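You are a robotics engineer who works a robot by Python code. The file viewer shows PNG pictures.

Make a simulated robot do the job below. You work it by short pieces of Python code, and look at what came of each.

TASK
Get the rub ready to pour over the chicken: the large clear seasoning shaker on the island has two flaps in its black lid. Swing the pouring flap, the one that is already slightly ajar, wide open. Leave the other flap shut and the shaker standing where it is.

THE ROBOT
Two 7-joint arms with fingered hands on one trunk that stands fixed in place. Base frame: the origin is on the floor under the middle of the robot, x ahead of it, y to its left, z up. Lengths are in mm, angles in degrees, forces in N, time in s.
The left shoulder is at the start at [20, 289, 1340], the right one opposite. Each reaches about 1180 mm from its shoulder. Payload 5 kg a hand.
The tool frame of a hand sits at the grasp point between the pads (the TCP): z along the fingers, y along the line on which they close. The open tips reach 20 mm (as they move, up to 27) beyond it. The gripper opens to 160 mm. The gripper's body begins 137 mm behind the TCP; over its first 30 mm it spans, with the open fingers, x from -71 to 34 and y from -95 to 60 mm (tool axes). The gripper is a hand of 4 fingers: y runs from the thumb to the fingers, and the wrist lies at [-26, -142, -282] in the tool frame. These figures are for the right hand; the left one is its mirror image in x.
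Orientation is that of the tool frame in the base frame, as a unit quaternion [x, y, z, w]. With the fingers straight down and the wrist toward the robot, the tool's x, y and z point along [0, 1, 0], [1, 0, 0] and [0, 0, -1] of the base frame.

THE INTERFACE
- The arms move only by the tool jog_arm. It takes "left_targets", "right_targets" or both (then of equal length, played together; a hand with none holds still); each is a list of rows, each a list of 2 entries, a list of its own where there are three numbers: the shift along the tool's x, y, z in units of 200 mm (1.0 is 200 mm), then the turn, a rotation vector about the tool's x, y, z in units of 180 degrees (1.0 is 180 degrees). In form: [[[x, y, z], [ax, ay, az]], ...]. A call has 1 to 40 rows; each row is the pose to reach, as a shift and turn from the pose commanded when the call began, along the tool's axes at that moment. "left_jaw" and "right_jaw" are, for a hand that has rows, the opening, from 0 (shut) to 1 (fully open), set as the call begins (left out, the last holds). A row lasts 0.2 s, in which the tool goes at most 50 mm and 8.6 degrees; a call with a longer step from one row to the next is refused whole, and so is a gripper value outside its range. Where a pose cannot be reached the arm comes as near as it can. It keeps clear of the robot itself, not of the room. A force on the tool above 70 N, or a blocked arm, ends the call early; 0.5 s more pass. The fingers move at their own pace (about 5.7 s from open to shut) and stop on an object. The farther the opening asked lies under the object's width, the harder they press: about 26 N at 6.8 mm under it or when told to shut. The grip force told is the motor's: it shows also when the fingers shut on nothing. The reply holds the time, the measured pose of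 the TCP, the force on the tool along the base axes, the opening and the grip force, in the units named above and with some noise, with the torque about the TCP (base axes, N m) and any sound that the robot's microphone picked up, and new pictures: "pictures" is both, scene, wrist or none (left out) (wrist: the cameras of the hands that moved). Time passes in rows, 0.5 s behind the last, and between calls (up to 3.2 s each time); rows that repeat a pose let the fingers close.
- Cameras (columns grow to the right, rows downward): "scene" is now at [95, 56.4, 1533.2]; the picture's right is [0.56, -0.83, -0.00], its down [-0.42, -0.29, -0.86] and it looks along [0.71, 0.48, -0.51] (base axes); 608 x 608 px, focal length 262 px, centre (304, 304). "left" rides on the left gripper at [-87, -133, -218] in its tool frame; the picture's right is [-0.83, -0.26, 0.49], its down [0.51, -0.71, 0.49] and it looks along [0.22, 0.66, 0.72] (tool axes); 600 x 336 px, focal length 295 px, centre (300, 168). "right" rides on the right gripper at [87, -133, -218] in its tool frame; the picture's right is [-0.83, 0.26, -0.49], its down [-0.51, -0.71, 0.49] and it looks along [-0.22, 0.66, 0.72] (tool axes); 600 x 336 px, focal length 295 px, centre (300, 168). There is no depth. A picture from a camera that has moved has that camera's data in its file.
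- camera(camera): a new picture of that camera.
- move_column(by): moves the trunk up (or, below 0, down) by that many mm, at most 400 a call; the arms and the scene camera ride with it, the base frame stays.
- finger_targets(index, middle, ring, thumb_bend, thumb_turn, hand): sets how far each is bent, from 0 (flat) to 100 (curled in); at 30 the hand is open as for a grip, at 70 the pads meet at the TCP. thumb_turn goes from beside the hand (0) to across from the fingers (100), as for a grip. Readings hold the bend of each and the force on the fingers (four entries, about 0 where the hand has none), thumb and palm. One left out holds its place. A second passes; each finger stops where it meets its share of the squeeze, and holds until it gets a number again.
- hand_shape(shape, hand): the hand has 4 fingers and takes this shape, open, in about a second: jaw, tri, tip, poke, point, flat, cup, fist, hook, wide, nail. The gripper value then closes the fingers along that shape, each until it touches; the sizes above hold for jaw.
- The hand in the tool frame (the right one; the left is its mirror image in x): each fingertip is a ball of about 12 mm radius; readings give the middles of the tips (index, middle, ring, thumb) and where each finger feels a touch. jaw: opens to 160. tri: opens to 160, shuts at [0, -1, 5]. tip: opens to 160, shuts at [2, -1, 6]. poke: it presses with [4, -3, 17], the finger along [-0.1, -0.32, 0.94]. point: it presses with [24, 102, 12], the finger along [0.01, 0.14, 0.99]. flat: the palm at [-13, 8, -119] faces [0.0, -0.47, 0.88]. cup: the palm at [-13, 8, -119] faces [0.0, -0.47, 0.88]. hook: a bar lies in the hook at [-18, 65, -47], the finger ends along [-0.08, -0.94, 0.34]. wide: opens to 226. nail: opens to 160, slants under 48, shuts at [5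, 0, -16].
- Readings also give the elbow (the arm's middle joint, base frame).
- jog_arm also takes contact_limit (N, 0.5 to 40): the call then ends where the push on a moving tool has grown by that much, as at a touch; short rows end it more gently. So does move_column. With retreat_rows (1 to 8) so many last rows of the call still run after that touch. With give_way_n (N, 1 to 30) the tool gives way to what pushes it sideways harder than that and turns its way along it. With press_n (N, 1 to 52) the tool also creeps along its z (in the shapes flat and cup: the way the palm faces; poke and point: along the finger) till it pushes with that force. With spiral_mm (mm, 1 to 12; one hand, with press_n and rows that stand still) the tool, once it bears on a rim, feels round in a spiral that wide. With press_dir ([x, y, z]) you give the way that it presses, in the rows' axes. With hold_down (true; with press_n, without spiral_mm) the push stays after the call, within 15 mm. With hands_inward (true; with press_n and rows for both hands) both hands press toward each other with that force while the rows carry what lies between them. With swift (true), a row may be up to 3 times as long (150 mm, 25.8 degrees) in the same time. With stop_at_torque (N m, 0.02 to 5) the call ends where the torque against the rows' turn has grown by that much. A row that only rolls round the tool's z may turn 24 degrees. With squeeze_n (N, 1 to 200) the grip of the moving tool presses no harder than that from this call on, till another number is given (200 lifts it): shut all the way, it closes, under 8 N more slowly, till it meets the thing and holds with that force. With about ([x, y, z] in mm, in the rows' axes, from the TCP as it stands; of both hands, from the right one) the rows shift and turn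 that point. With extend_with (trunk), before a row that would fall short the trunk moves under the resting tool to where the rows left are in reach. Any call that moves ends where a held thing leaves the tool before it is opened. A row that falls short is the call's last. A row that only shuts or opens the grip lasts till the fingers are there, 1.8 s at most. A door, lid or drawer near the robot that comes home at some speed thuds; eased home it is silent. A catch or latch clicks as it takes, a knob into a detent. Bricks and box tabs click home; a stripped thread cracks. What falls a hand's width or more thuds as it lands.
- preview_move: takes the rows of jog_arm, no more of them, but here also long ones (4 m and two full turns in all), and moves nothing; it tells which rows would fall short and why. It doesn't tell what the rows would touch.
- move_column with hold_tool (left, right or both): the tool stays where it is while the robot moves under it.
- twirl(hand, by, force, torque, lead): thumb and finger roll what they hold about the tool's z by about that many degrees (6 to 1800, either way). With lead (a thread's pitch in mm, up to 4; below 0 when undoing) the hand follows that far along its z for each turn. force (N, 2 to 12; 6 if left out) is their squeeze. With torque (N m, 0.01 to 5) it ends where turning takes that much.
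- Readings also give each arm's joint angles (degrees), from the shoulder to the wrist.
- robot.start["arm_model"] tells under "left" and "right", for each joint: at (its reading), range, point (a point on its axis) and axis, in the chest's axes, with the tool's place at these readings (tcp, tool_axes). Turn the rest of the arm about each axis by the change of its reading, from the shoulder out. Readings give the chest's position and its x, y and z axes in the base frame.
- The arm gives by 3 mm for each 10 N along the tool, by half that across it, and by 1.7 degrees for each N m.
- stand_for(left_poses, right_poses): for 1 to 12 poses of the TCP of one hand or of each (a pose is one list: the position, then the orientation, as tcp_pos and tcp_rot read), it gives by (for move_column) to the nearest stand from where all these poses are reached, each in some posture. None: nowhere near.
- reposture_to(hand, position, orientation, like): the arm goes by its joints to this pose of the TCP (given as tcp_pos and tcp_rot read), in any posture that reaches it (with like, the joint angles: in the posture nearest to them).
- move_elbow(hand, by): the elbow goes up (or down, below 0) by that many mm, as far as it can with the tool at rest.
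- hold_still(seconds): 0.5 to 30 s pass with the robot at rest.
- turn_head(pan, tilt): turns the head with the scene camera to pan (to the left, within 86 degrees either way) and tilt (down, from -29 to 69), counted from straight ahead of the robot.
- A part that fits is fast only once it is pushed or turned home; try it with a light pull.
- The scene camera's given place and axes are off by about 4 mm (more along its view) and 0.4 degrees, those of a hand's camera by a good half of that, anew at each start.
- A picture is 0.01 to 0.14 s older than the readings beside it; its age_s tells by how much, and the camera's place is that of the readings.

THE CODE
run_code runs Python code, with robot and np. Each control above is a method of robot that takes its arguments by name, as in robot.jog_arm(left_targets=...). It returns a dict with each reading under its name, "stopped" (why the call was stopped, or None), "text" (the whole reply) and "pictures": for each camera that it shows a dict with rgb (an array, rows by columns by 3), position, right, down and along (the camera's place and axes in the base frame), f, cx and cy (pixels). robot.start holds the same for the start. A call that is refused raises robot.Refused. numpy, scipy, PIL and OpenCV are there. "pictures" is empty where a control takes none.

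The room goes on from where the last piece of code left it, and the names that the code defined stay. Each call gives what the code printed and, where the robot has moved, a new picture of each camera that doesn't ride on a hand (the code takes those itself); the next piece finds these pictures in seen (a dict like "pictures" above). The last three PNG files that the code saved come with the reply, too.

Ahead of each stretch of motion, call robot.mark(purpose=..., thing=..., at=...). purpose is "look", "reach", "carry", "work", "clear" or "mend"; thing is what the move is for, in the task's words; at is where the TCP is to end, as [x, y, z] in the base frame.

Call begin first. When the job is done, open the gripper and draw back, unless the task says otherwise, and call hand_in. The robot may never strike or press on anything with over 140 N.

Request:
begin()

```text
The code runs in /workdir/runs/start0.
time_s: 0.0
left_tcp_pos: [572.3, 593.6, 1202.4]
left_tcp_rot: [0.707, 0.707, -0.001, 0.0]
left_force: [0.6, 0.1, -0.3]
left_ft_torque: [-0.01, 0.03, -0.01]
left_finger_gap: 159.7
left_grasp_force: 0.0
left_shape: jaw
left_bend: [30.0, 30.0, 30.0, 30.0, 97.0]
left_finger forces: [0.1, 0.0, 0.0, 0.0, 0.1, 0.0]
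left_fingertips: [[-11.1, 91.1, 4.9], [18.7, 92.0, 6.0], [47.5, 92.7, 0.3], [-0.6, -92.7, 2.9]]
left_joint angles: [170.8, 23.4, -30.1, 112.0, 23.0, -18.8, -58.8]
left_elbow: [115.5, 482.1, 1734.4]
right_tcp_pos: [597.4, 50.4, 1194.6]
right_tcp_rot: [0.707, 0.707, -0.001, -0.001]
right_force: [0.8, 0.8, -0.6]
right_ft_torque: [0.0, 0.03, -0.02]
right_finger_gap: 159.5
right_grasp_force: 0.0
right_shape: jaw
right_bend: [30.0, 30.0, 30.0, 30.0, 97.0]
right_finger forces: [0.0, 0.0, 0.0, 0.0, 0.1, 0.1]
right_fingertips: [[10.6, 90.8, 4.7], [-18.6, 92.3, 6.6], [-48.3, 93.4, -0.1], [-0.6, -93.3, 2.3]]
right_joint angles: [144.2, 5.6, 52.4, 110.9, 95.1, 51.0, -82.1]
right_elbow: [298.7, -305.4, 1691.4]
trunk travel left (down, up): [-341.0, 349.0]
chest position: [8.6, 5.1, 1338.6]
chest axes: [[1.0, -0.0002, -0.006], [0.0002, 1.0, -0.0033], [0.006, 0.0033, 1.0]]
head pan, tilt: [34.2, 30.5]
at 0 s; pictures: scene
```

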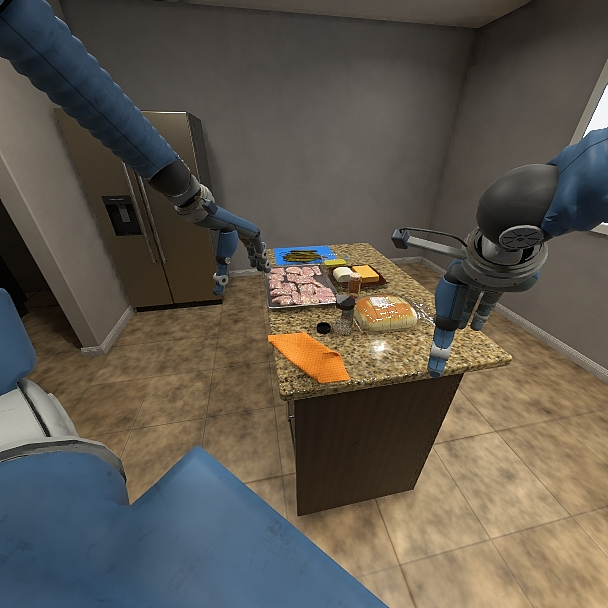

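```python
from PIL import Image
import numpy as np
print(robot.start.keys())
print(robot.start['arm_model'])
def pic(cam):
    r=robot.camera(camera=cam); return r['pictures'][cam]
P={c:pic(c) for c in ['scene','left','right']}
for c,p in P.items():
    print(c,{k:v for k,v in p.items() if k!='rgb'})
im=Image.fromarray(P['scene']['rgb']).crop((250,220,450,400)).resize((1200,1080),Image.BICUBIC); im.save('a.png')
Image.fromarray(P['left']['rgb']).resize((1200,672),Image.BICUBIC).save('b.png')
Image.fromarray(P['right']['rgb']).resize((1200,672),Image.BICUBIC).save('c.png')
```

```text
dict_keys(['stopped', 'text', 'time_s', 'left_tcp_pos', 'left_tcp_rot', 'left_force', 'left_ft_torque', 'left_finger_gap', 'left_grasp_force', 'left_shape', 'left_bend', 'left_finger forces', 'left_fingertips', 'left_joint angles', 'left_elbow', 'right_tcp_pos', 'right_tcp_rot', 'right_force', 'right_ft_torque', 'right_finger_gap', 'right_grasp_force', 'right_shape', 'right_bend', 'right_finger forces', 'right_fingertips', 'right_joint angles', 'right_elbow', 'trunk travel left (down, up)', 'chest position', 'chest axes', 'head pan, tilt', 'pictures', 'arm_model'])
{'left': {'at': [170.76, 23.41, -30.12, 112.03, 23.01, -18.85, -58.8], 'range': [[-66.0, 170.0], [-23.0, 147.0], [-147.0, 147.0], [2.0, 144.0], [-164.0, 164.0], [-115.0, 115.0], [-172.0, 172.0]], 'point': [[11.9, 203.8, 1.7], [11.9, 284.6, 2.0], [30.9, 337.5, 123.8], [103.9, 476.9, 396.6], [213.0, 532.6, 336.2], [412.4, 611.1, 154.9], [446.0, 611.4, 111.3]], 'axis': [[0.0, -1.0, -0.0033], [-0.988, -0.0005, 0.1547], [-0.1419, -0.3943, -0.908], [-0.5489, 0.7947, -0.2593], [-0.7103, -0.2799, 0.6458], [0.6774, -0.5209, 0.5194], [-0.6106, -0.0045, 0.7919]], 'slides': [False, False, False, False, False, False, False], 'tcp': [557.9, 586.3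, -125.6], 'tool_axes': [[-0.0001, 1.0, 0.0056], [0.9999, 0.0001, 0.011], [0.011, 0.0056, -0.9999]]}, 'right': {'at': [144.17, 5.59, 52.37, 110.9, 95.12, 51.0, -82.14], 'range': [[-66.0, 170.0], [-23.0, 147.0], [-147.0, 147.0], [2.0, 144.0], [-164.0, 164.0], [-115.0, 115.0], [-172.0, 172.0]], 'point': [[11.9, -212.7, 0.3], [11.9, -293.5, 0.0], [89.4, -306.9, 108.7], [289.0, -310.9, 352.3], [354.1, -202.3, 301.1], [438.3, 14.7, 144.2], [471.9, 14.9, 100.6]], 'axis': [[0.0, -1.0, -0.0033], [0.8143, 0.0019, -0.5805], [0.5777, -0.1001, 0.8101], [-0.6104, 0.6059, 0.5102], [0.3001, 0.7729, -0.559], [-0.7846, -0.1333, -0.6055], [0.6105, 0.0044, -0.792]], 'slides': [False, False, False, False, False, False, False], 'tcp': [583.8, 42.6, -136.1], 'tool_axes': [[0.0001, 1.0, 0.0056], [0.9999, -0.0001, 0.011], [0.011, 0.0056, -0.9999]]}}
scene {'position': array([  95. ,   56.4, 1533.2]), 'right': array([ 5.613e-01, -8.276e-01, -6.000e-04]), 'down': array([-0.4249, -0.2875, -0.8584]), 'along': array([ 0.7103,  0.4821, -0.513 ]), 'f': 261.7, 'cx': 304.0, 'cy': 304.0, 'age_s': 0.018}
left {'position': array([ 440.2,  505.9, 1419.1]), 'right': array([-0.2605, -0.8349, -0.4849]), 'down': array([-0.7098,  0.506 , -0.49  ]), 'along': array([ 0.6544,  0.2165, -0.7244]), 'f': 295.0, 'cx': 300.0, 'cy': 168.0, 'age_s': 0.029}
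right {'position': array([ 465.9,  138.3, 1412. ]), 'right': array([ 0.2597, -0.8336,  0.4874]), 'down': array([-0.7099, -0.507 , -0.489 ]), 'along': array([ 0.6547, -0.219 , -0.7235]), 'f': 295.0, 'cx': 300.0, 'cy': 168.0, 'age_s': 0.023}
at 0 s; pictures: a.png, b.png, c.png
```

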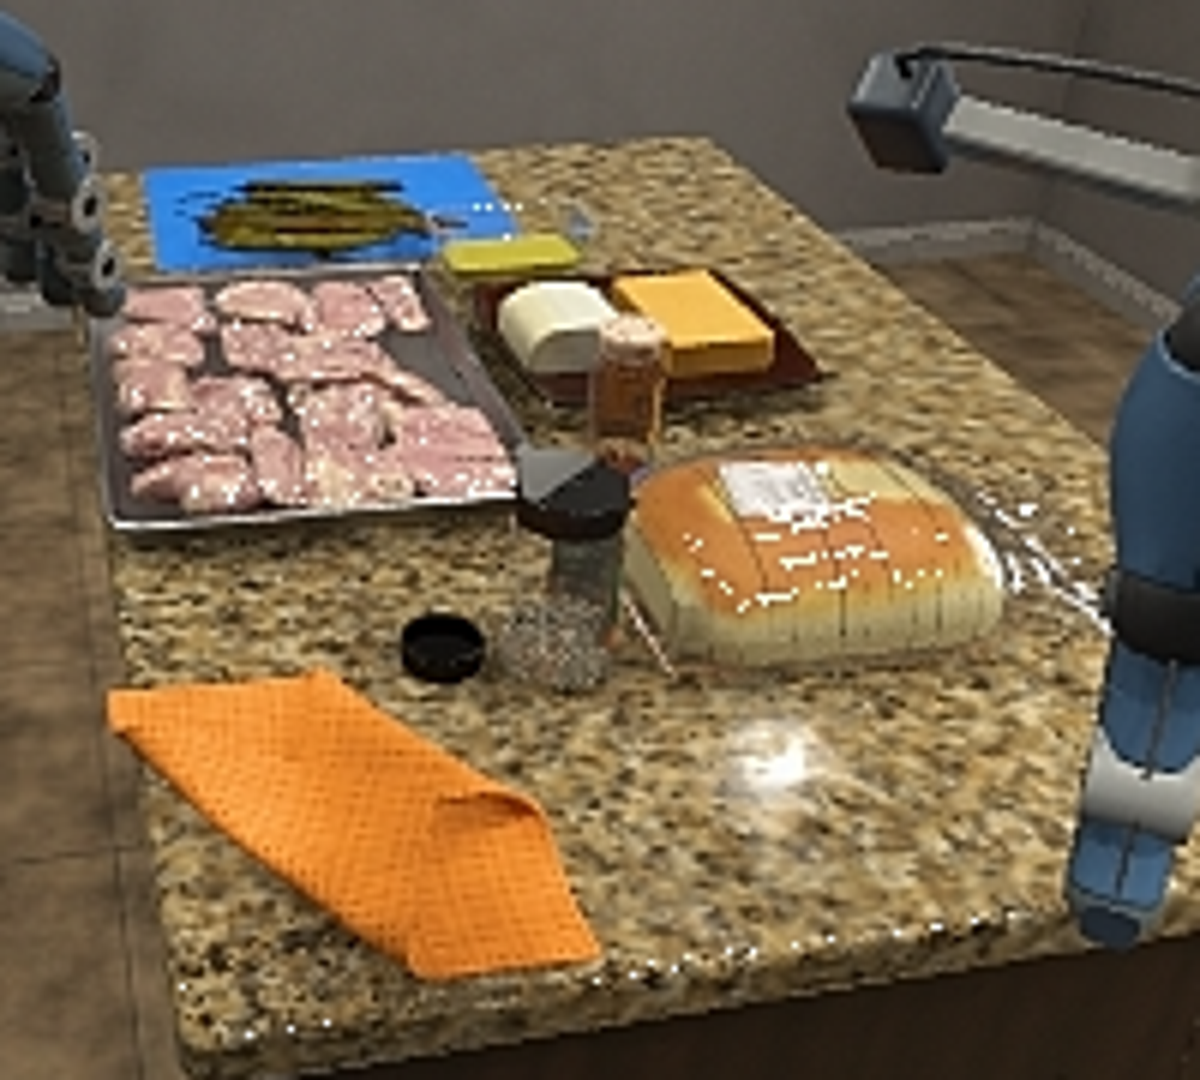

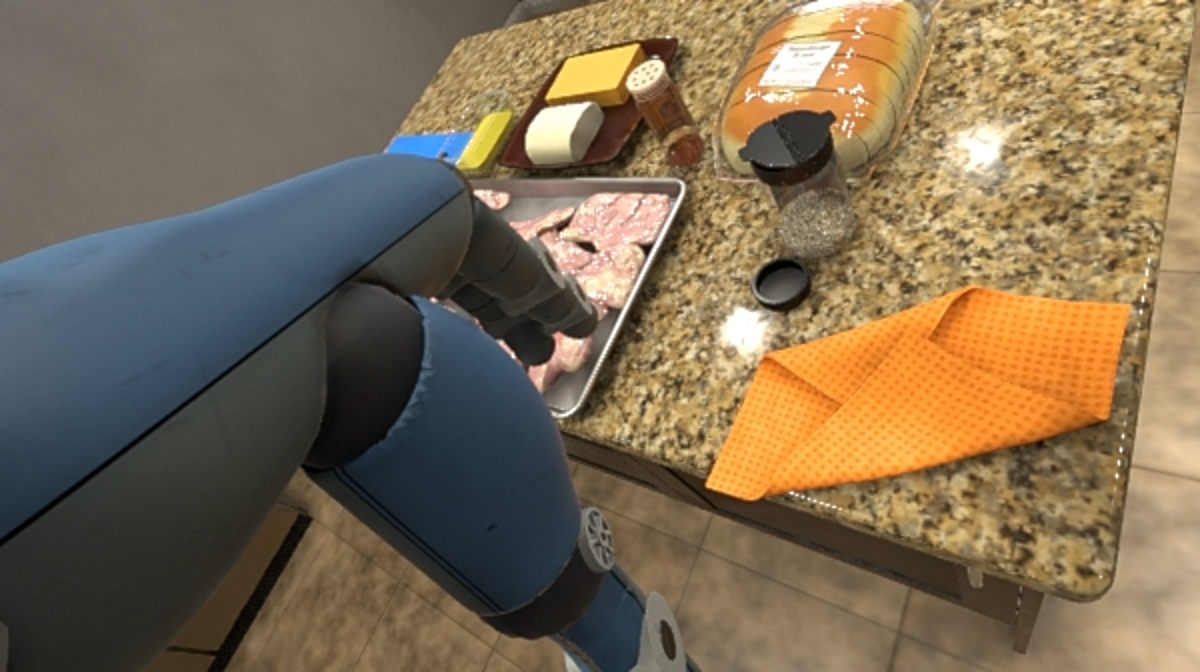

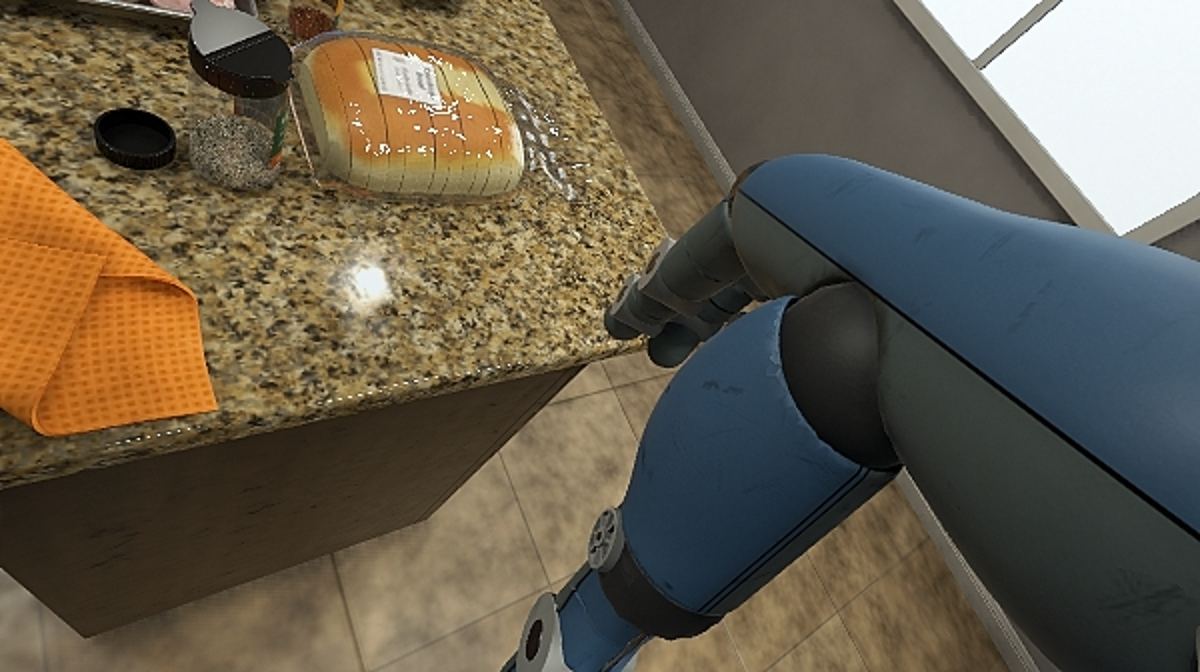

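```python
def avg(cam,n=8):
    ps=[pic(cam) for _ in range(n)]
    p=dict(ps[-1]); p['rgb']=np.mean([q['rgb'].astype(float) for q in ps],0).astype(np.uint8)
    for k in ['position','right','down','along']: p[k]=np.mean([q[k] for q in ps],0)
    return p
from PIL import ImageDraw
def zoom(p,box,s,name,gamma=1.0,pts=None,grid=10):
    a=(255*(p['rgb']/255.)**gamma).astype(np.uint8)
    im=Image.fromarray(a).crop(box).resize(((box[2]-box[0])*s,(box[3]-box[1])*s),Image.BICUBIC)
    d=ImageDraw.Draw(im)
    if grid:
        for x in range((box[0]//grid+1)*grid,box[2],grid):
            d.line([((x-box[0])*s,0),((x-box[0])*s,8)],fill='cyan'); d.text(((x-box[0])*s+2,8),str(x),fill='cyan')
        for y in range((box[1]//grid+1)*grid,box[3],grid):
            d.line([(0,(y-box[1])*s),(8,(y-box[1])*s)],fill='cyan'); d.text((10,(y-box[1])*s-5),str(y),fill='cyan')
    if pts is not None:
        for q in pts:
            u,v=proj(p,q); x=(u-box[0])*s;y=(v-box[1])*s
            d.ellipse([x-1.5,y-1.5,x+1.5,y+1.5],fill='red')
    im.save(name)
def ray(p,u,v):
    d=p['along']+p['right']*(u-p['cx'])/p['f']+p['down']*(v-p['cy'])/p['f']; return p['position'],d/np.linalg.norm(d)
def proj(p,X):
    d=np.array(X)-p['position']; z=d@p['along']; return p['cx']+p['f']*(d@p['right'])/z,p['cy']+p['f']*(d@p['down'])/z
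def tri(*obs):
    A=np.zeros((3,3));b=np.zeros(3)
    for p,u,v in obs:
        o,d=ray(p,u,v);M=np.eye(3)-np.outer(d,d);A+=M;b+=M@o
    X=np.linalg.solve(A,b)
    return X,[np.round(np.array(proj(p,X))-(u,v),1) for p,u,v in obs]
def onz(p,u,v,z):
    o,d=ray(p,u,v);return o+d*(z-o[2])/d[2]
P={c:avg(c) for c in ['scene','left','right']}
zoom(P['scene'],(320,280,375,345),16,'a.png',0.7)
zoom(P['left'],(360,45,440,135),12,'b.png',0.7)
zoom(P['right'],(80,0,165,100),11,'c.png',0.7)
```

```text
at 0 s; pictures: a.png, b.png, c.png
```

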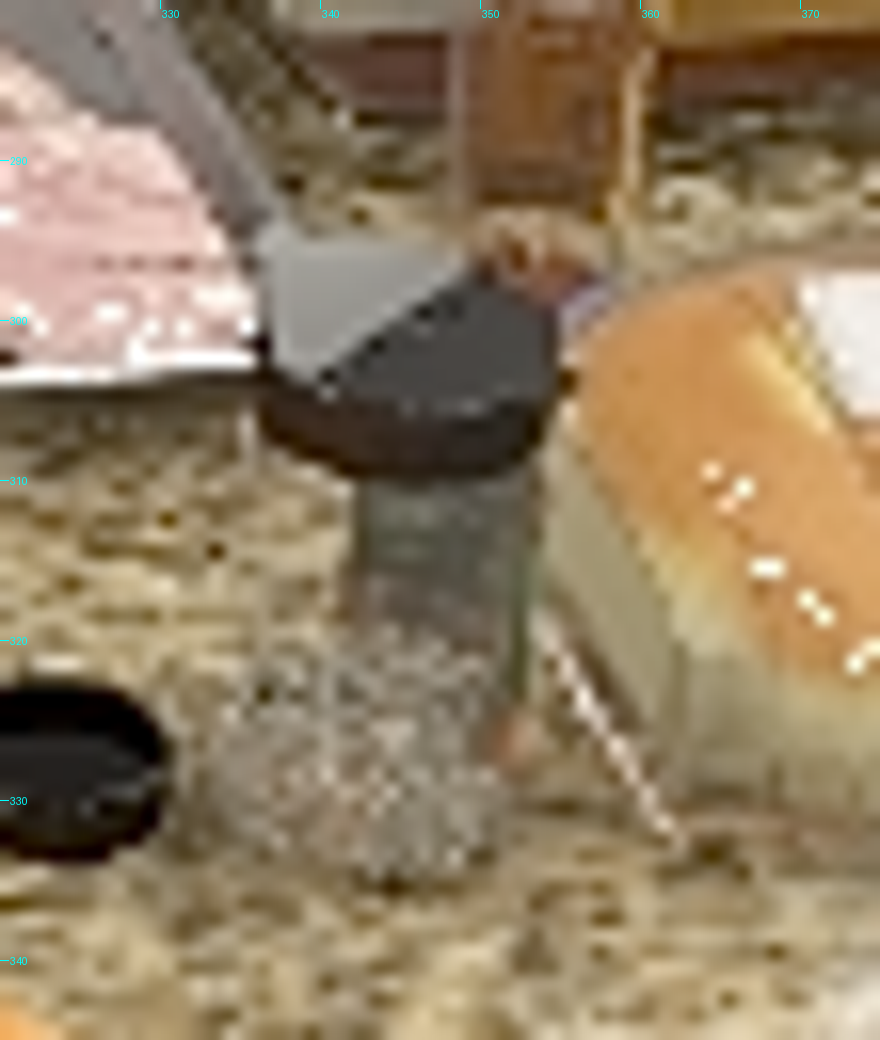

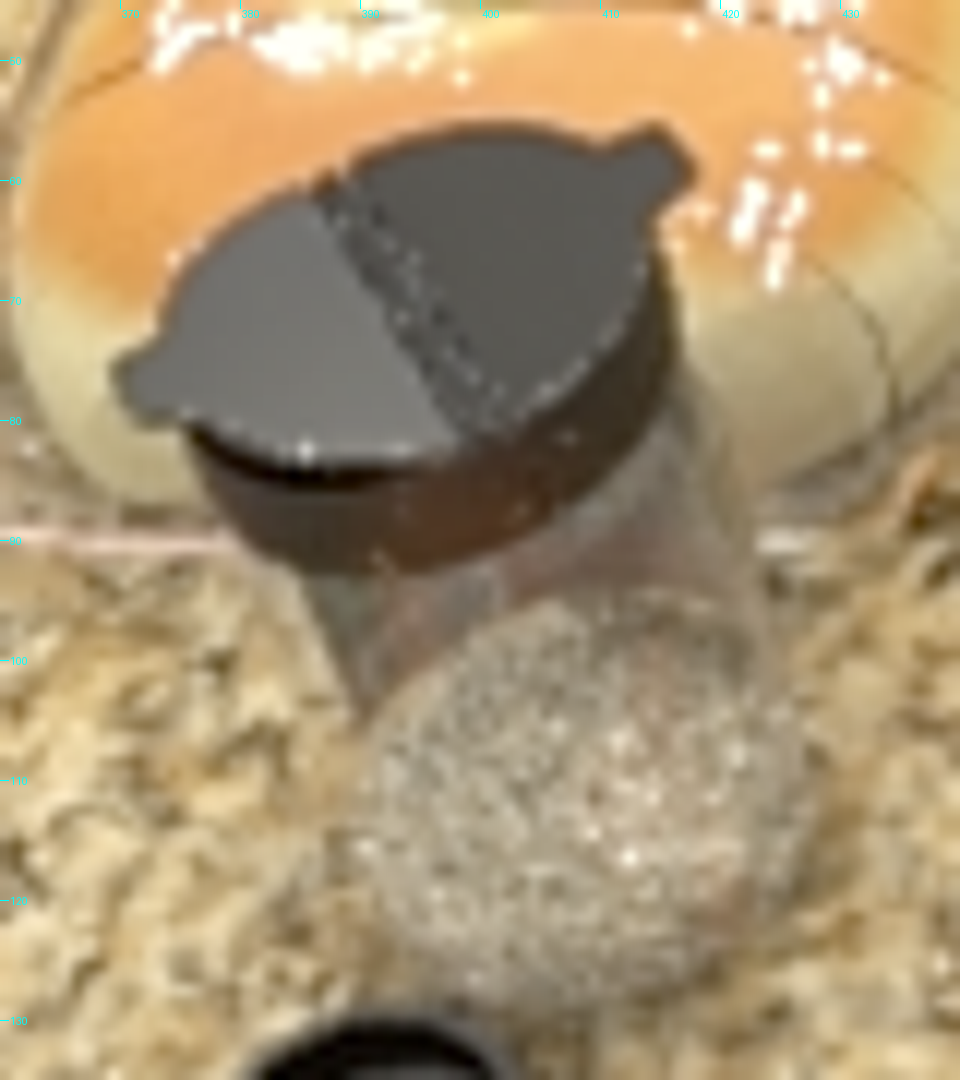

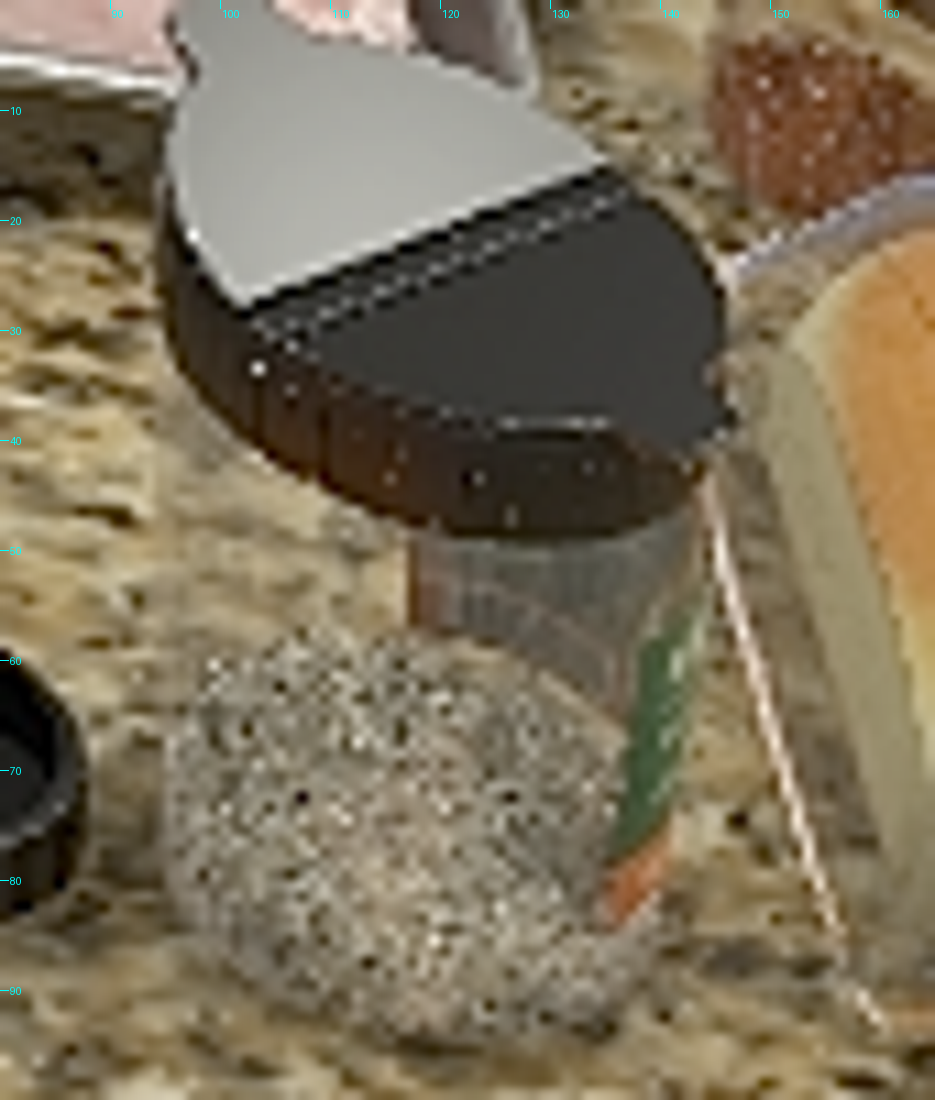

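```python
np.set_printoptions(precision=1,suppress=True)
L,R,S=P['left'],P['right'],P['scene']
print('A',tri((L,385.4,61.25),(R,135.2,14.5),(S,349.9,296.6)))
print('B',tri((L,398.5,81.9),(R,102.1,27.7),(S,339.1,303.6)))
print('A',tri((L,385.4,61.25),(R,135.2,14.5)))
print('B',tri((L,398.5,81.9),(R,102.1,27.7)))
print('shut tab',tri((L,416.5,57.3),(R,144.7,40)))
print('ajar tab',tri((L,369.8,77.7),(R,99,-1),(S,337.2,294.5)))
print('cap',tri((L,390.5,141),(R,67.5,66),(S,323.7,326.5)))
print('cloth corner',tri((L,565.5,152.5),(R,108,205),(S,350,379)))
print('cloth corner',tri((L,555,209.5),(R,20,217),(S,320,383)))
```

```text
A (array([ 896.4,  391.9, 1049.7]), [array([-0.7, -2.5]), array([-2. , -1.8]), array([0.2, 1.5])])
B (array([ 828.7,  400.5, 1050.5]), [array([-0.5, -1.8]), array([-2.9, -2.5]), array([0.6, 1.4])])
A (array([ 900.7,  391.5, 1042.8]), [array([-0.5, -0.9]), array([-0.5,  1. ])])
B (array([ 833. ,  399.6, 1043.5]), [array([-0.3, -0.5]), array([-0.3,  0.6])])
shut tab (array([ 862.4,  349.7, 1042.3]), [array([-0.2, -0.4]), array([-0.2,  0.5])])
ajar tab (array([ 870.3,  433.2, 1058.5]), [array([-0.6, -2.3]), array([-1.6, -1.6]), array([-0. ,  1.4])])
cap (array([819.1, 454.4, 934.7]), [array([-0.6, -1.9]), array([-2.7, -1.3]), array([0.3, 1.2])])
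cloth corner (array([642.6, 257.8, 923. ]), [array([ 0.4, -2.1]), array([-2.3, -1.7]), array([0.2, 1.4])])
cloth corner (array([577.1, 327.3, 925.1]), [array([-0.2, -2.2]), array([-1.3, -0.3]), array([-0.4,  0.8])])
at 0 s; pictures: none, as the robot has not moved
```

```python
import cv2
print('cloth corner',tri((L,565.5,152.5),(R,108,205)))
print('cloth corner',tri((L,555,209.5),(R,20,217)))
def ortho(p,z,x0=550,x1=1250,y0=50,y1=800,s=1.2):
    xs=np.arange(x1,x0,-1/s);ys=np.arange(y1,y0,-1/s)
    X,Y=np.meshgrid(xs,ys,indexing='ij');D=np.stack([X,Y,np.full_like(X,z)],-1)-p['position']
    zz=D@p['along'];u=p['cx']+p['f']*(D@p['right'])/zz-.5;v=p['cy']+p['f']*(D@p['down'])/zz-.5
    im=Image.fromarray(cv2.remap(p['rgb'],u.astype(np.float32),v.astype(np.float32),cv2.INTER_CUBIC))
    d=ImageDraw.Draw(im)
    for x in range(x0+50,x1,100):
        d.line([(0,(x1-x)*s),(im.width,(x1-x)*s)],fill='cyan');d.text((2,(x1-x)*s),str(x),fill='white')
    for y in range(y0+50,y1,100):
        d.line([((y1-y)*s,0),((y1-y)*s,im.height)],fill='cyan');d.text(((y1-y)*s+2,2),str(y),fill='white')
    return im
ortho(L,916).save('a.png');ortho(R,916).save('b.png')
def lidpts(c,yaw,r,ang,tab=8.5,tw=6.5,h=17,g=3):
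    c=np.array(c,float);a=np.radians(yaw);e=np.array([np.cos(a),np.sin(a),0]);n=np.array([-e[1],e[0],0]);Z=np.array([0,0,1.])
    f=n*np.cos(np.radians(ang))+Z*np.sin(np.radians(ang));out=[]
    for t in np.radians(np.arange(5,176,10)):
        out.append(c+e*r*np.cos(t)+n*g+f*(r*np.sin(t)-g));out.append(c+e*r*np.cos(t)-n*r*np.sin(t))
    for s in(-1,0,1):
        out.append(c+e*s*tw+n*g+f*(r+tab-g));out.append(c+e*s*tw-n*(r+tab))
    for t in np.radians(np.arange(0,360,15)):
        out.append(c+e*r*np.cos(t)+n*r*np.sin(t)-Z*h)
        q=c+(e*np.cos(t)+n*np.sin(t))*(r-1);q[2]=916;out.append(q)
    return out
pts=lidpts([866.5,392.3,1043],-6.5,35,13,h=20)
zoom(L,(360,45,440,135),8,'t1.png',0.7,pts);zoom(R,(80,0,165,100),8,'t2.png',0.7,pts)
def side(names,out):
    ims=[Image.open(n) for n in names];W=sum(i.width for i in ims);H=max(i.height for i in ims)
    o=Image.new('RGB',(W,H));x=0
    for i in ims:o.paste(i,(x,0));x+=i.width
    import os
    for n in names: os.remove(n)
    o.save(out)
side(['t1.png','t2.png'],'c.png')
```

```text
cloth corner (array([644.6, 255.8, 913.6]), [array([-0.3, -0.3]), array([-0.2,  0.4])])
cloth corner (array([577.1, 327.4, 920.5]), [array([-0.8, -0.8]), array([-0.7,  1. ])])
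at 0 s; pictures: a.png, b.png, c.png
```

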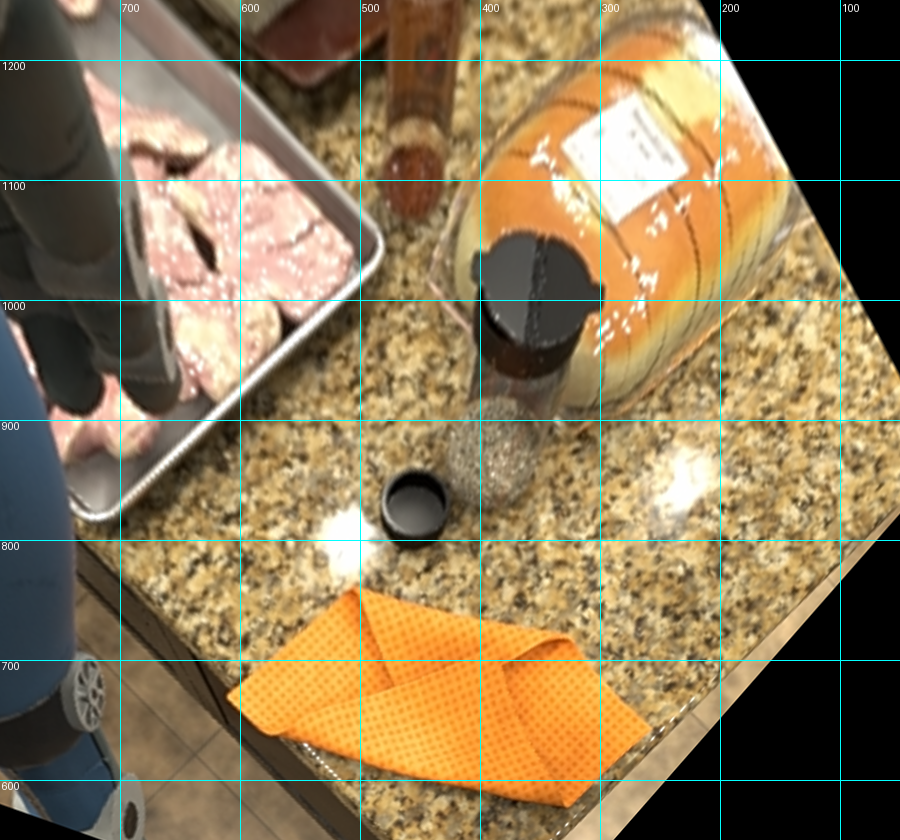

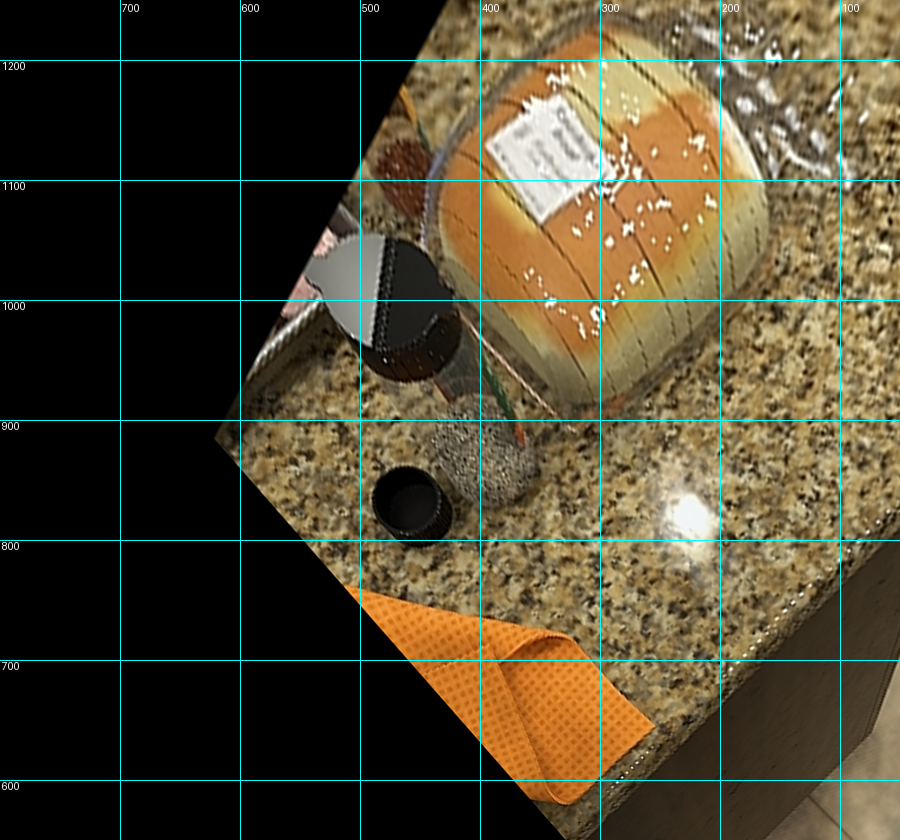

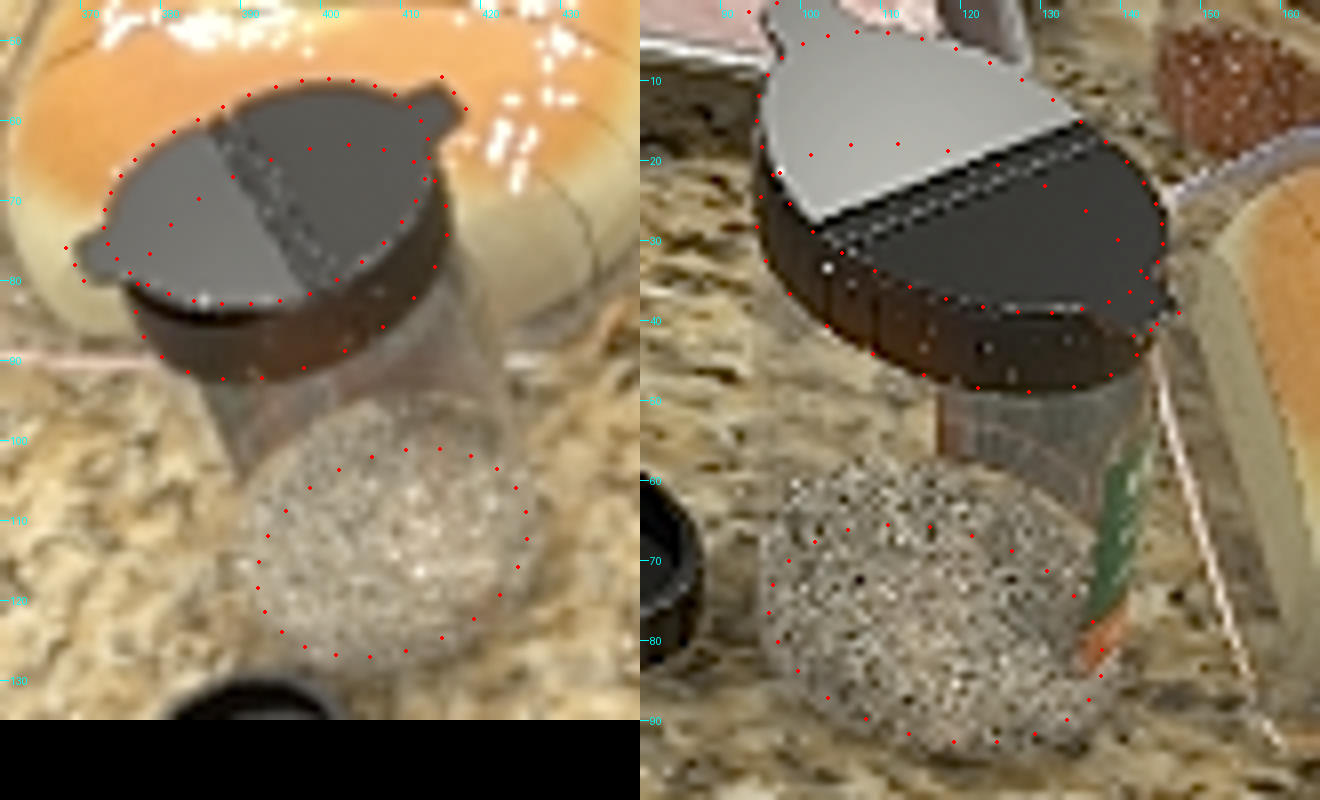

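```python
from scipy.spatial.transform import Rotation as Ro, Slerp
Z=np.array([0,0,1.])
def hd(h,p=0):
    h,p=np.radians([h,p]);return np.array([np.cos(h)*np.cos(p),np.sin(h)*np.cos(p),-np.sin(p)])
def state(n=4):
    rs=[robot.camera(camera='left') for _ in range(n)];return rs
r0=robot.camera(camera='left');print(r0.keys())
cur={h:(np.array(robot.start[h+'_tcp_pos']),Ro.from_quat(robot.start[h+'_tcp_rot'])) for h in('left','right')}
def rows(h,poses):
    p0,R0=cur[h]
    return [[(R0.inv().apply(p-p0)/200).tolist(),((R0.inv()*Rr).as_rotvec(degrees=True)/180).tolist()] for p,Rr in poses]
C=np.array([866.5,392.3,1043.]);yaw=-6.5
e=hd(yaw);n=hd(yaw+90)
def Rright(h,p,roll):
    z=hd(h,p);y=hd(h-90);x=np.cross(y,z)
    return Ro.from_rotvec(-roll*hd(h),degrees=True)*Ro.from_matrix(np.c_[x,y,z])
def Rleft(h,p):
    z=hd(h,p);x=hd(h+90);y=np.cross(z,x);return Ro.from_matrix(np.c_[x,y,z])
for h in(75,83):
    RR=Rright(h,35,8);G=np.array([C[0],C[1],1008.])
    print(h,RR.as_matrix().round(2).tolist(),'wrist',G+RR.apply([-26,-142,-282]))
    print(robot.preview_move(right_targets=rows('right',[(G-90*hd(h,45),RR),(G,RR)]))['text'])
RL=Rleft(-40,46);ballL=np.array([-24,100,0.])
ps=[(C+n*a+Z*b-RL.apply(ballL),RL) for a,b in[(80,0),(49,-12),(35,25),(-6,37),(-30,25)]]
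print([p for p,_ in ps],ps[1][0]+RL.apply([26,-142,-282]))
print(robot.preview_move(left_targets=rows('left',ps))['text'])
```

```text
dict_keys(['stopped', 'text', 'taken', 'pictures'])
75 [[0.04, 0.96, 0.29], [0.58, -0.26, 0.77], [0.81, 0.14, -0.57]] wrist [ 648.1  196.2 1127.3]
every row is in reach
right fingertips at the last pose, as now bent (base frame): [[955.0, 378.0, 1029.0], [956.0, 361.0, 1004.0], [954.0, 339.0, 984.0], [778.0, 417.0, 995.0]]
83 [[-0.04, 0.98, 0.18], [0.58, -0.12, 0.8], [0.81, 0.14, -0.57]] wrist [ 677.6  167.7 1127.3]
every row is in reach
right fingertips at the last pose, as now bent (base frame): [[956.0, 391.0, 1029.0], [959.0, 374.0, 1004.0], [960.0, 352.0, 984.0], [776.0, 405.0, 995.0]]
[array([835.9, 536.4, 973.5]), array([832.4, 505.6, 961.5]), array([830.8, 491.7, 998.5]), array([ 826.1,  451. , 1010.5]), array([823.4, 427.1, 998.5])] [ 620.8  717.1 1065.7]
every row is in reach
left fingertips at the last pose, as now bent (base frame): [[868.0, 374.0, 1059.0], [888.0, 396.0, 1059.0], [904.0, 421.0, 1064.0], [773.0, 469.0, 933.0]]
at 0 s; pictures: scene
```

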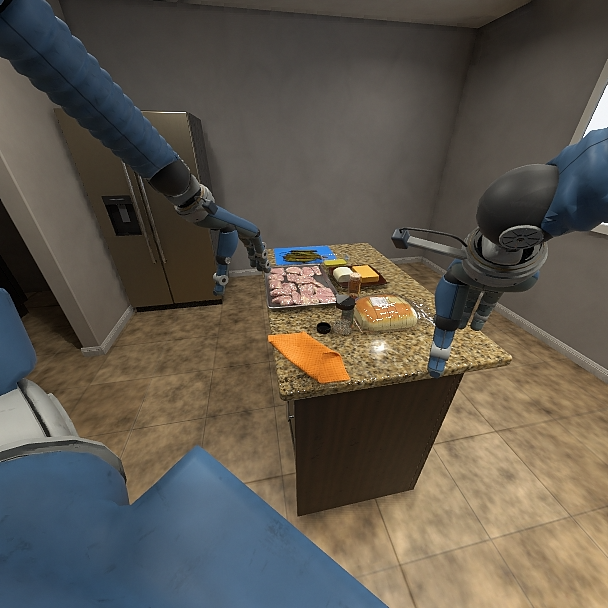

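```python
robot.mark(purpose='reach',thing='pouring flap of the seasoning shaker',at=[836,536,1000])
r=robot.hand_shape(shape='point',hand='left');print(r['text'])
Image.fromarray(pic('left')['rgb']).resize((1200,672),Image.BICUBIC).save('b.png')
```

```text
time_s: 1.6
left_tcp_pos: [572.5, 593.2, 1202.5]
left_tcp_rot: [0.707, 0.708, -0.001, -0.002]
left_force: [0.2, -0.6, 0.1]
left_ft_torque: [0.05, -0.01, 0.02]
left_finger_gap: 0.0
left_grasp_force: 0.1
left_shape: point
left_bend: [26.0, 98.0, 98.0, 99.0, 59.0]
left_finger forces: [0.0, 0.1, 0.0, 0.0, 0.1, 0.1]
left_fingertips: [[-23.0, 99.1, 2.5], [16.7, -12.1, -85.8], [45.3, -15.8, -92.3], [-31.4, 51.3, -42.8]]
left_joint angles: [170.6, 23.2, -30.2, 111.9, 23.0, -19.0, -58.7]
left_elbow: [117.0, 480.0, 1733.3]
right_tcp_pos: [597.7, 49.1, 1194.0]
right_tcp_rot: [0.707, 0.707, -0.001, -0.001]
right_force: [0.8, -1.0, 0.5]
right_ft_torque: [-0.03, -0.03, -0.01]
right_finger_gap: 159.5
right_grasp_force: 0.1
right_shape: jaw
right_bend: [30.0, 30.0, 30.0, 30.0, 97.0]
right_finger forces: [0.0, 0.1, 0.1, 0.0, 0.1, 0.0]
right_fingertips: [[10.6, 90.8, 4.7], [-18.6, 92.3, 6.6], [-48.3, 93.4, -0.1], [-0.6, -93.3, 2.3]]
right_joint angles: [144.2, 5.6, 52.4, 110.9, 95.2, 51.1, -82.3]
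right_elbow: [298.7, -305.4, 1691.4]
trunk travel left (down, up): [-341.0, 349.0]
chest position: [8.3, 4.7, 1338.6]
chest axes: [[1.0, 0.0, -0.0059], [0.0, 1.0, -0.0032], [0.0059, 0.0032, 1.0]]
head pan, tilt: [34.2, 30.5]
at 2 s; pictures: scene, b.png
```

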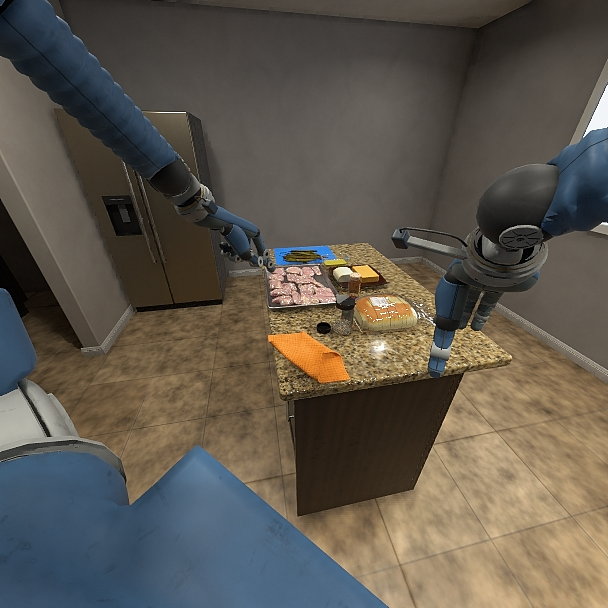

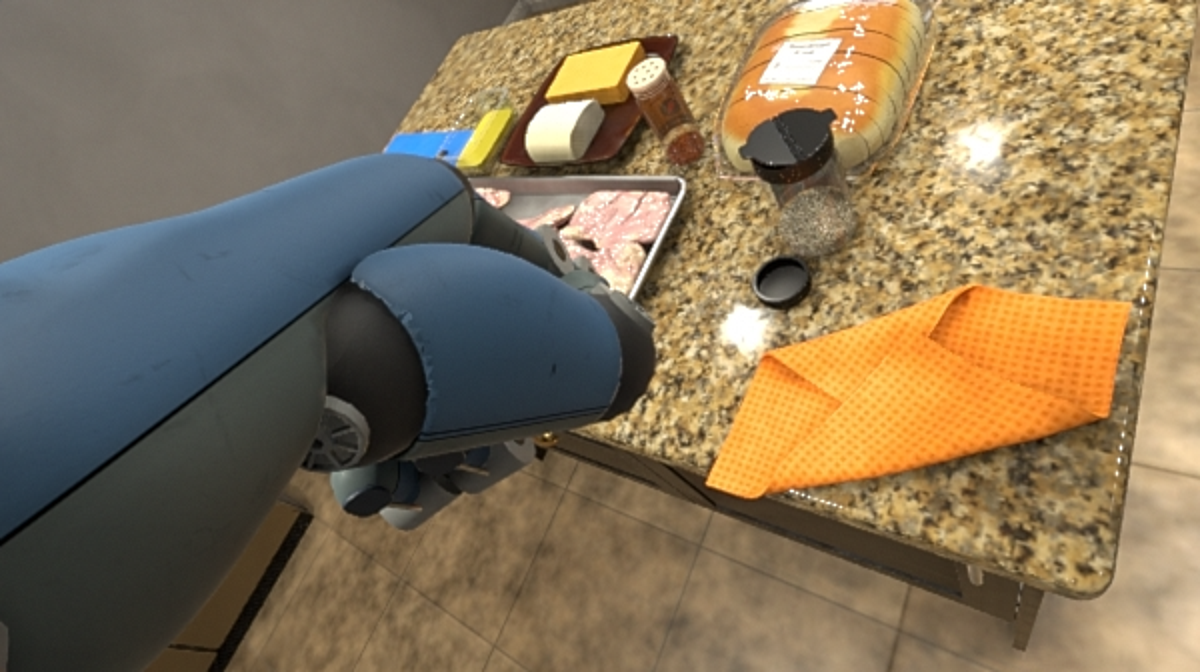

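```python
ballL=np.array([-23,99.1,2.5])
for h in('left','right'):
    cur[h]=((np.array(robot.start[h+'_tcp_pos'])+r[h+'_tcp_pos'])/2,Ro.from_quat([0.7071,0.7071,-0.0005,-0.0005]))
def seg(a,b,N,ease=True):
    s=Slerp([0,1],Ro.concatenate([a[1],b[1]]));out=[]
    for i in range(1,N+1):
        t=i/N
        if ease:t=t*t*(3-2*t)
        out.append((a[0]+(b[0]-a[0])*t,s(t)))
    return out
def brief(r,hs=('left','right')):
    print('t',r['time_s'],'stopped',r['stopped'],[l for l in r['text'].split('\n') if 'sound' in l or 'touch' in l or 'heard' in l])
    for h in hs:
        print(h,{k:r[h+'_'+k] for k in['tcp_pos','tcp_rot','force','ft_torque','finger_gap','grasp_force','finger forces','fingertips','joint angles','elbow']})
def go(left=None,right=None,**kw):
    if left: kw['left_targets']=rows('left',left)
    if right: kw['right_targets']=rows('right',right)
    r=robot.jog_arm(**kw)
    for h,ps in(('left',left),('right',right)):
        if ps: cur[h]=ps[-1] if not r['stopped'] else (np.array(r[h+'_tcp_pos']),Ro.from_quat(r[h+'_tcp_rot']))
    brief(r);return r
RR=Rright(80,35,8);G=np.array([C[0],C[1],1008.])
preR=(G-90*hd(80,45),RR)
preL=(C+n*78-e*15+Z*0-RL.apply(ballL),RL)
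pl,pr=seg(cur['left'],preL,16),seg(cur['right'],preR,16)
pv=robot.preview_move(left_targets=rows('left',pl),right_targets=rows('right',pr))['text'];print(pv,preL[0],preR[0])
if pv.startswith('every'):
    robot.mark(purpose='reach',thing='seasoning shaker',at=preR[0].tolist())
    r=go(pl,pr,right_jaw=0.62)
    L2,R2=avg('left'),avg('right')
    Image.fromarray(L2['rgb']).resize((1200,672),Image.BICUBIC).save('b.png')
    Image.fromarray(R2['rgb']).resize((1200,672),Image.BICUBIC).save('c.png')
```

```text
every row is in reach
left fingertips at the last pose, as now bent (base frame): [[859.0, 471.0, 1045.0], [777.0, 593.0, 1031.0], [788.0, 620.0, 1034.0], [805.0, 508.0, 1044.0]]
right fingertips at the last pose, as now bent (base frame): [[945.0, 324.0, 1092.0], [946.0, 307.0, 1068.0], [946.0, 285.0, 1048.0], [765.0, 348.0, 1059.0]] [819.3 536.1 976. ] [ 855.4  329.6 1071.6]
t 6.6 stopped None []
left {'tcp_pos': [818.7, 536.6, 977.3], 'tcp_rot': [0.84, 0.391, 0.157, 0.341], 'force': [0.4, -0.3, -0.7], 'ft_torque': [0.01, 0.0, 0.03], 'finger_gap': 0.0, 'grasp_force': 0.0, 'finger forces': [0.1, 0.1, 0.0, 0.1, 0.0, 0.0], 'fingertips': [[-23.7, 100.2, -0.1], [17.3, -11.4, -89.7], [44.0, -15.1, -98.9], [-30.0, 48.8, -42.0]], 'joint angles': [94.9, 58.4, 38.3, 61.0, 50.9, -53.4, -132.5], 'elbow': [276.6, 656.8, 1332.1]}
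right {'tcp_pos': [856.8, 328.1, 1073.0], 'tcp_rot': [0.656, 0.594, 0.393, -0.25], 'force': [0.5, 0.2, 0.3], 'ft_torque': [0.0, -0.01, 0.08], 'finger_gap': 100.4, 'grasp_force': 0.0, 'finger forces': [0.0, 0.0, 0.1, 0.1, 0.1, 0.0], 'fingertips': [[10.0, 62.3, 6.4], [-18.6, 61.9, 5.8], [-48.3, 62.6, 0.6], [0.1, -62.8, 5.6]], 'joint angles': [92.9, -3.0, 64.7, 67.5, 17.4, 30.1, -21.2], 'elbow': [463.4, -231.2, 1347.7]}
at 7 s; pictures: scene, b.png, c.png
```

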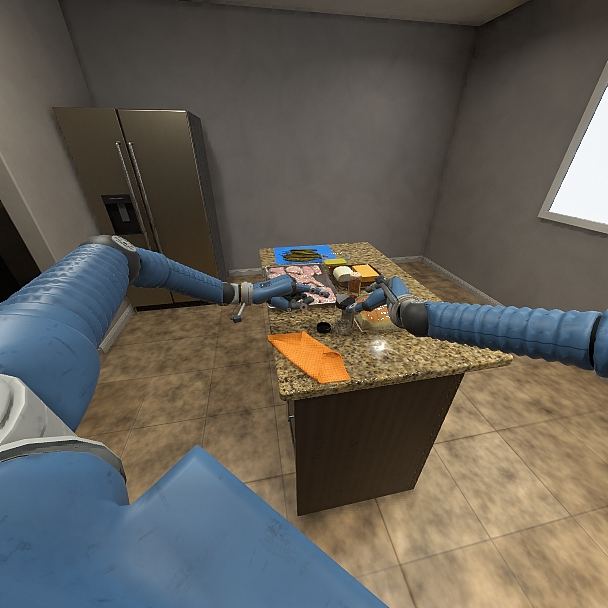

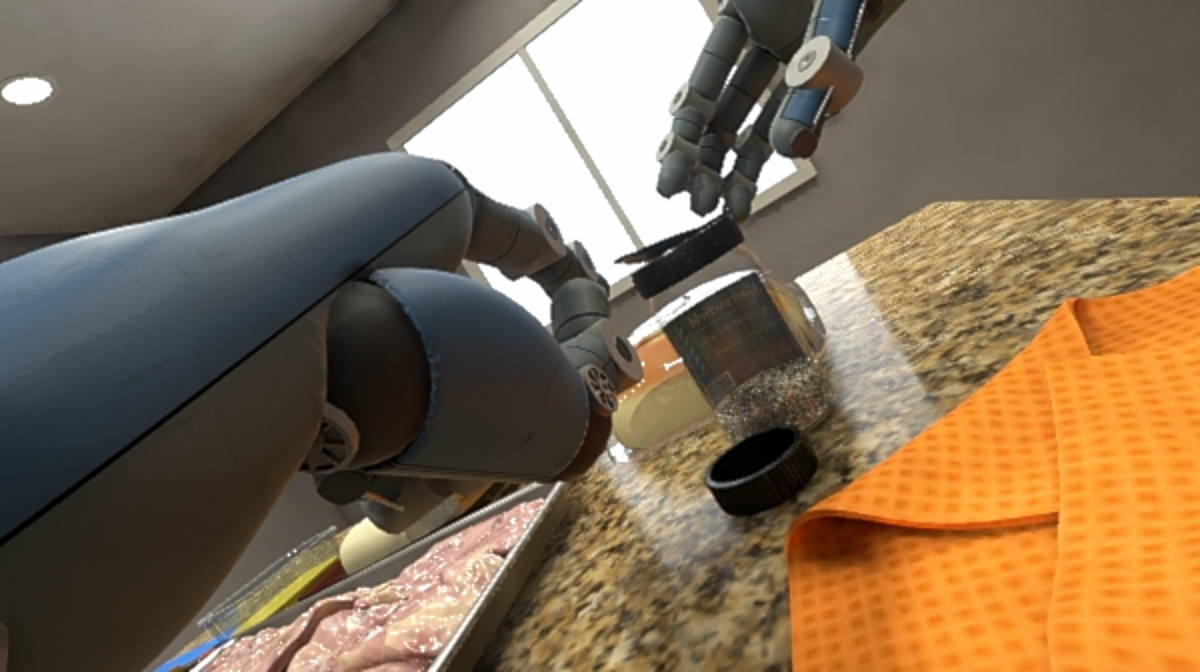

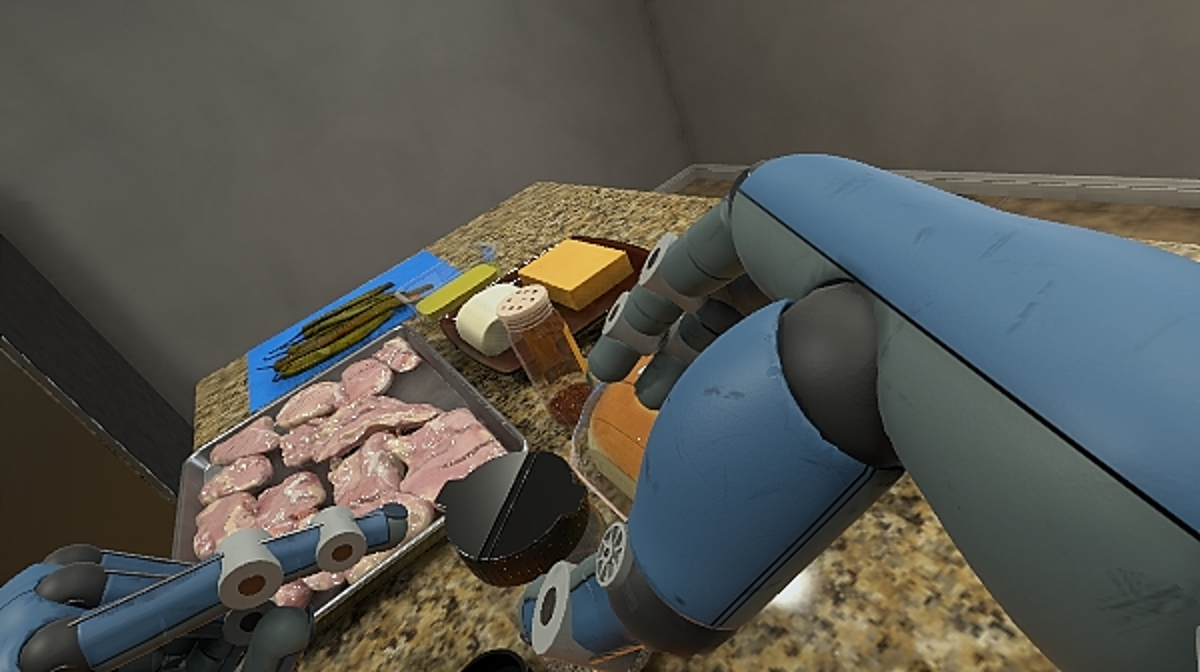

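```python
def tips(r,h):
    return np.array(r[h+'_tcp_pos'])+Ro.from_quat(r[h+'_tcp_rot']).apply(r[h+'_fingertips'])
def level(p,target,f=2200,W=1000,H=800,name='a.png',pts=None,gamma=0.7):
    a=np.array(target)-p['position'];a/=np.linalg.norm(a);rt=np.cross(a,Z);rt/=np.linalg.norm(rt);dn=np.cross(a,rt)
    U,V=np.meshgrid(np.arange(W)+.5-W/2,np.arange(H)+.5-H/2)
    D=a+U[...,None]*rt/f+V[...,None]*dn/f;zz=D@p['along']
    u=p['cx']+p['f']*(D@p['right'])/zz-.5;v=p['cy']+p['f']*(D@p['down'])/zz-.5
    src=(255*(p['rgb']/255.)**gamma).astype(np.uint8)
    q=dict(position=p['position'],along=a,right=rt,down=dn,f=f,cx=W/2,cy=H/2,rgb=cv2.remap(src,u.astype(np.float32),v.astype(np.float32),cv2.INTER_CUBIC))
    im=Image.fromarray(q['rgb']);d=ImageDraw.Draw(im)
    for X in (pts if pts is not None else []):
        x,y=proj(q,X);d.ellipse([x-2,y-2,x+2,y+2],fill='red')
    im.save(name);return q
pts=lidpts(C,-6.5,35,12,h=20)+list(tips(r,'left'))+list(tips(r,'right'))
print(tips(r,'left'),tips(r,'right'),L2['position'],R2['position'])
qL=level(L2,C-Z*30,f=1400,H=1000,name='a.png',pts=pts);qR=level(R2,C+n*20,f=1700,name='b.png',pts=pts)
```

```text
[[ 858.5  472.3 1047.2]
 [ 776.   595.5 1033.7]
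 [ 786.3  621.7 1037.7]
 [ 803.9  510.1 1041.5]] [[ 918.8  328.5 1086.2]
 [ 918.7  311.4 1063.2]
 [ 918.7  289.8 1042.1]
 [ 796.7  343.2 1061.2]] [ 573.3  626.9 1041.1] [ 678.3  230.5 1247.6]
at 7 s; pictures: a.png, b.png
```

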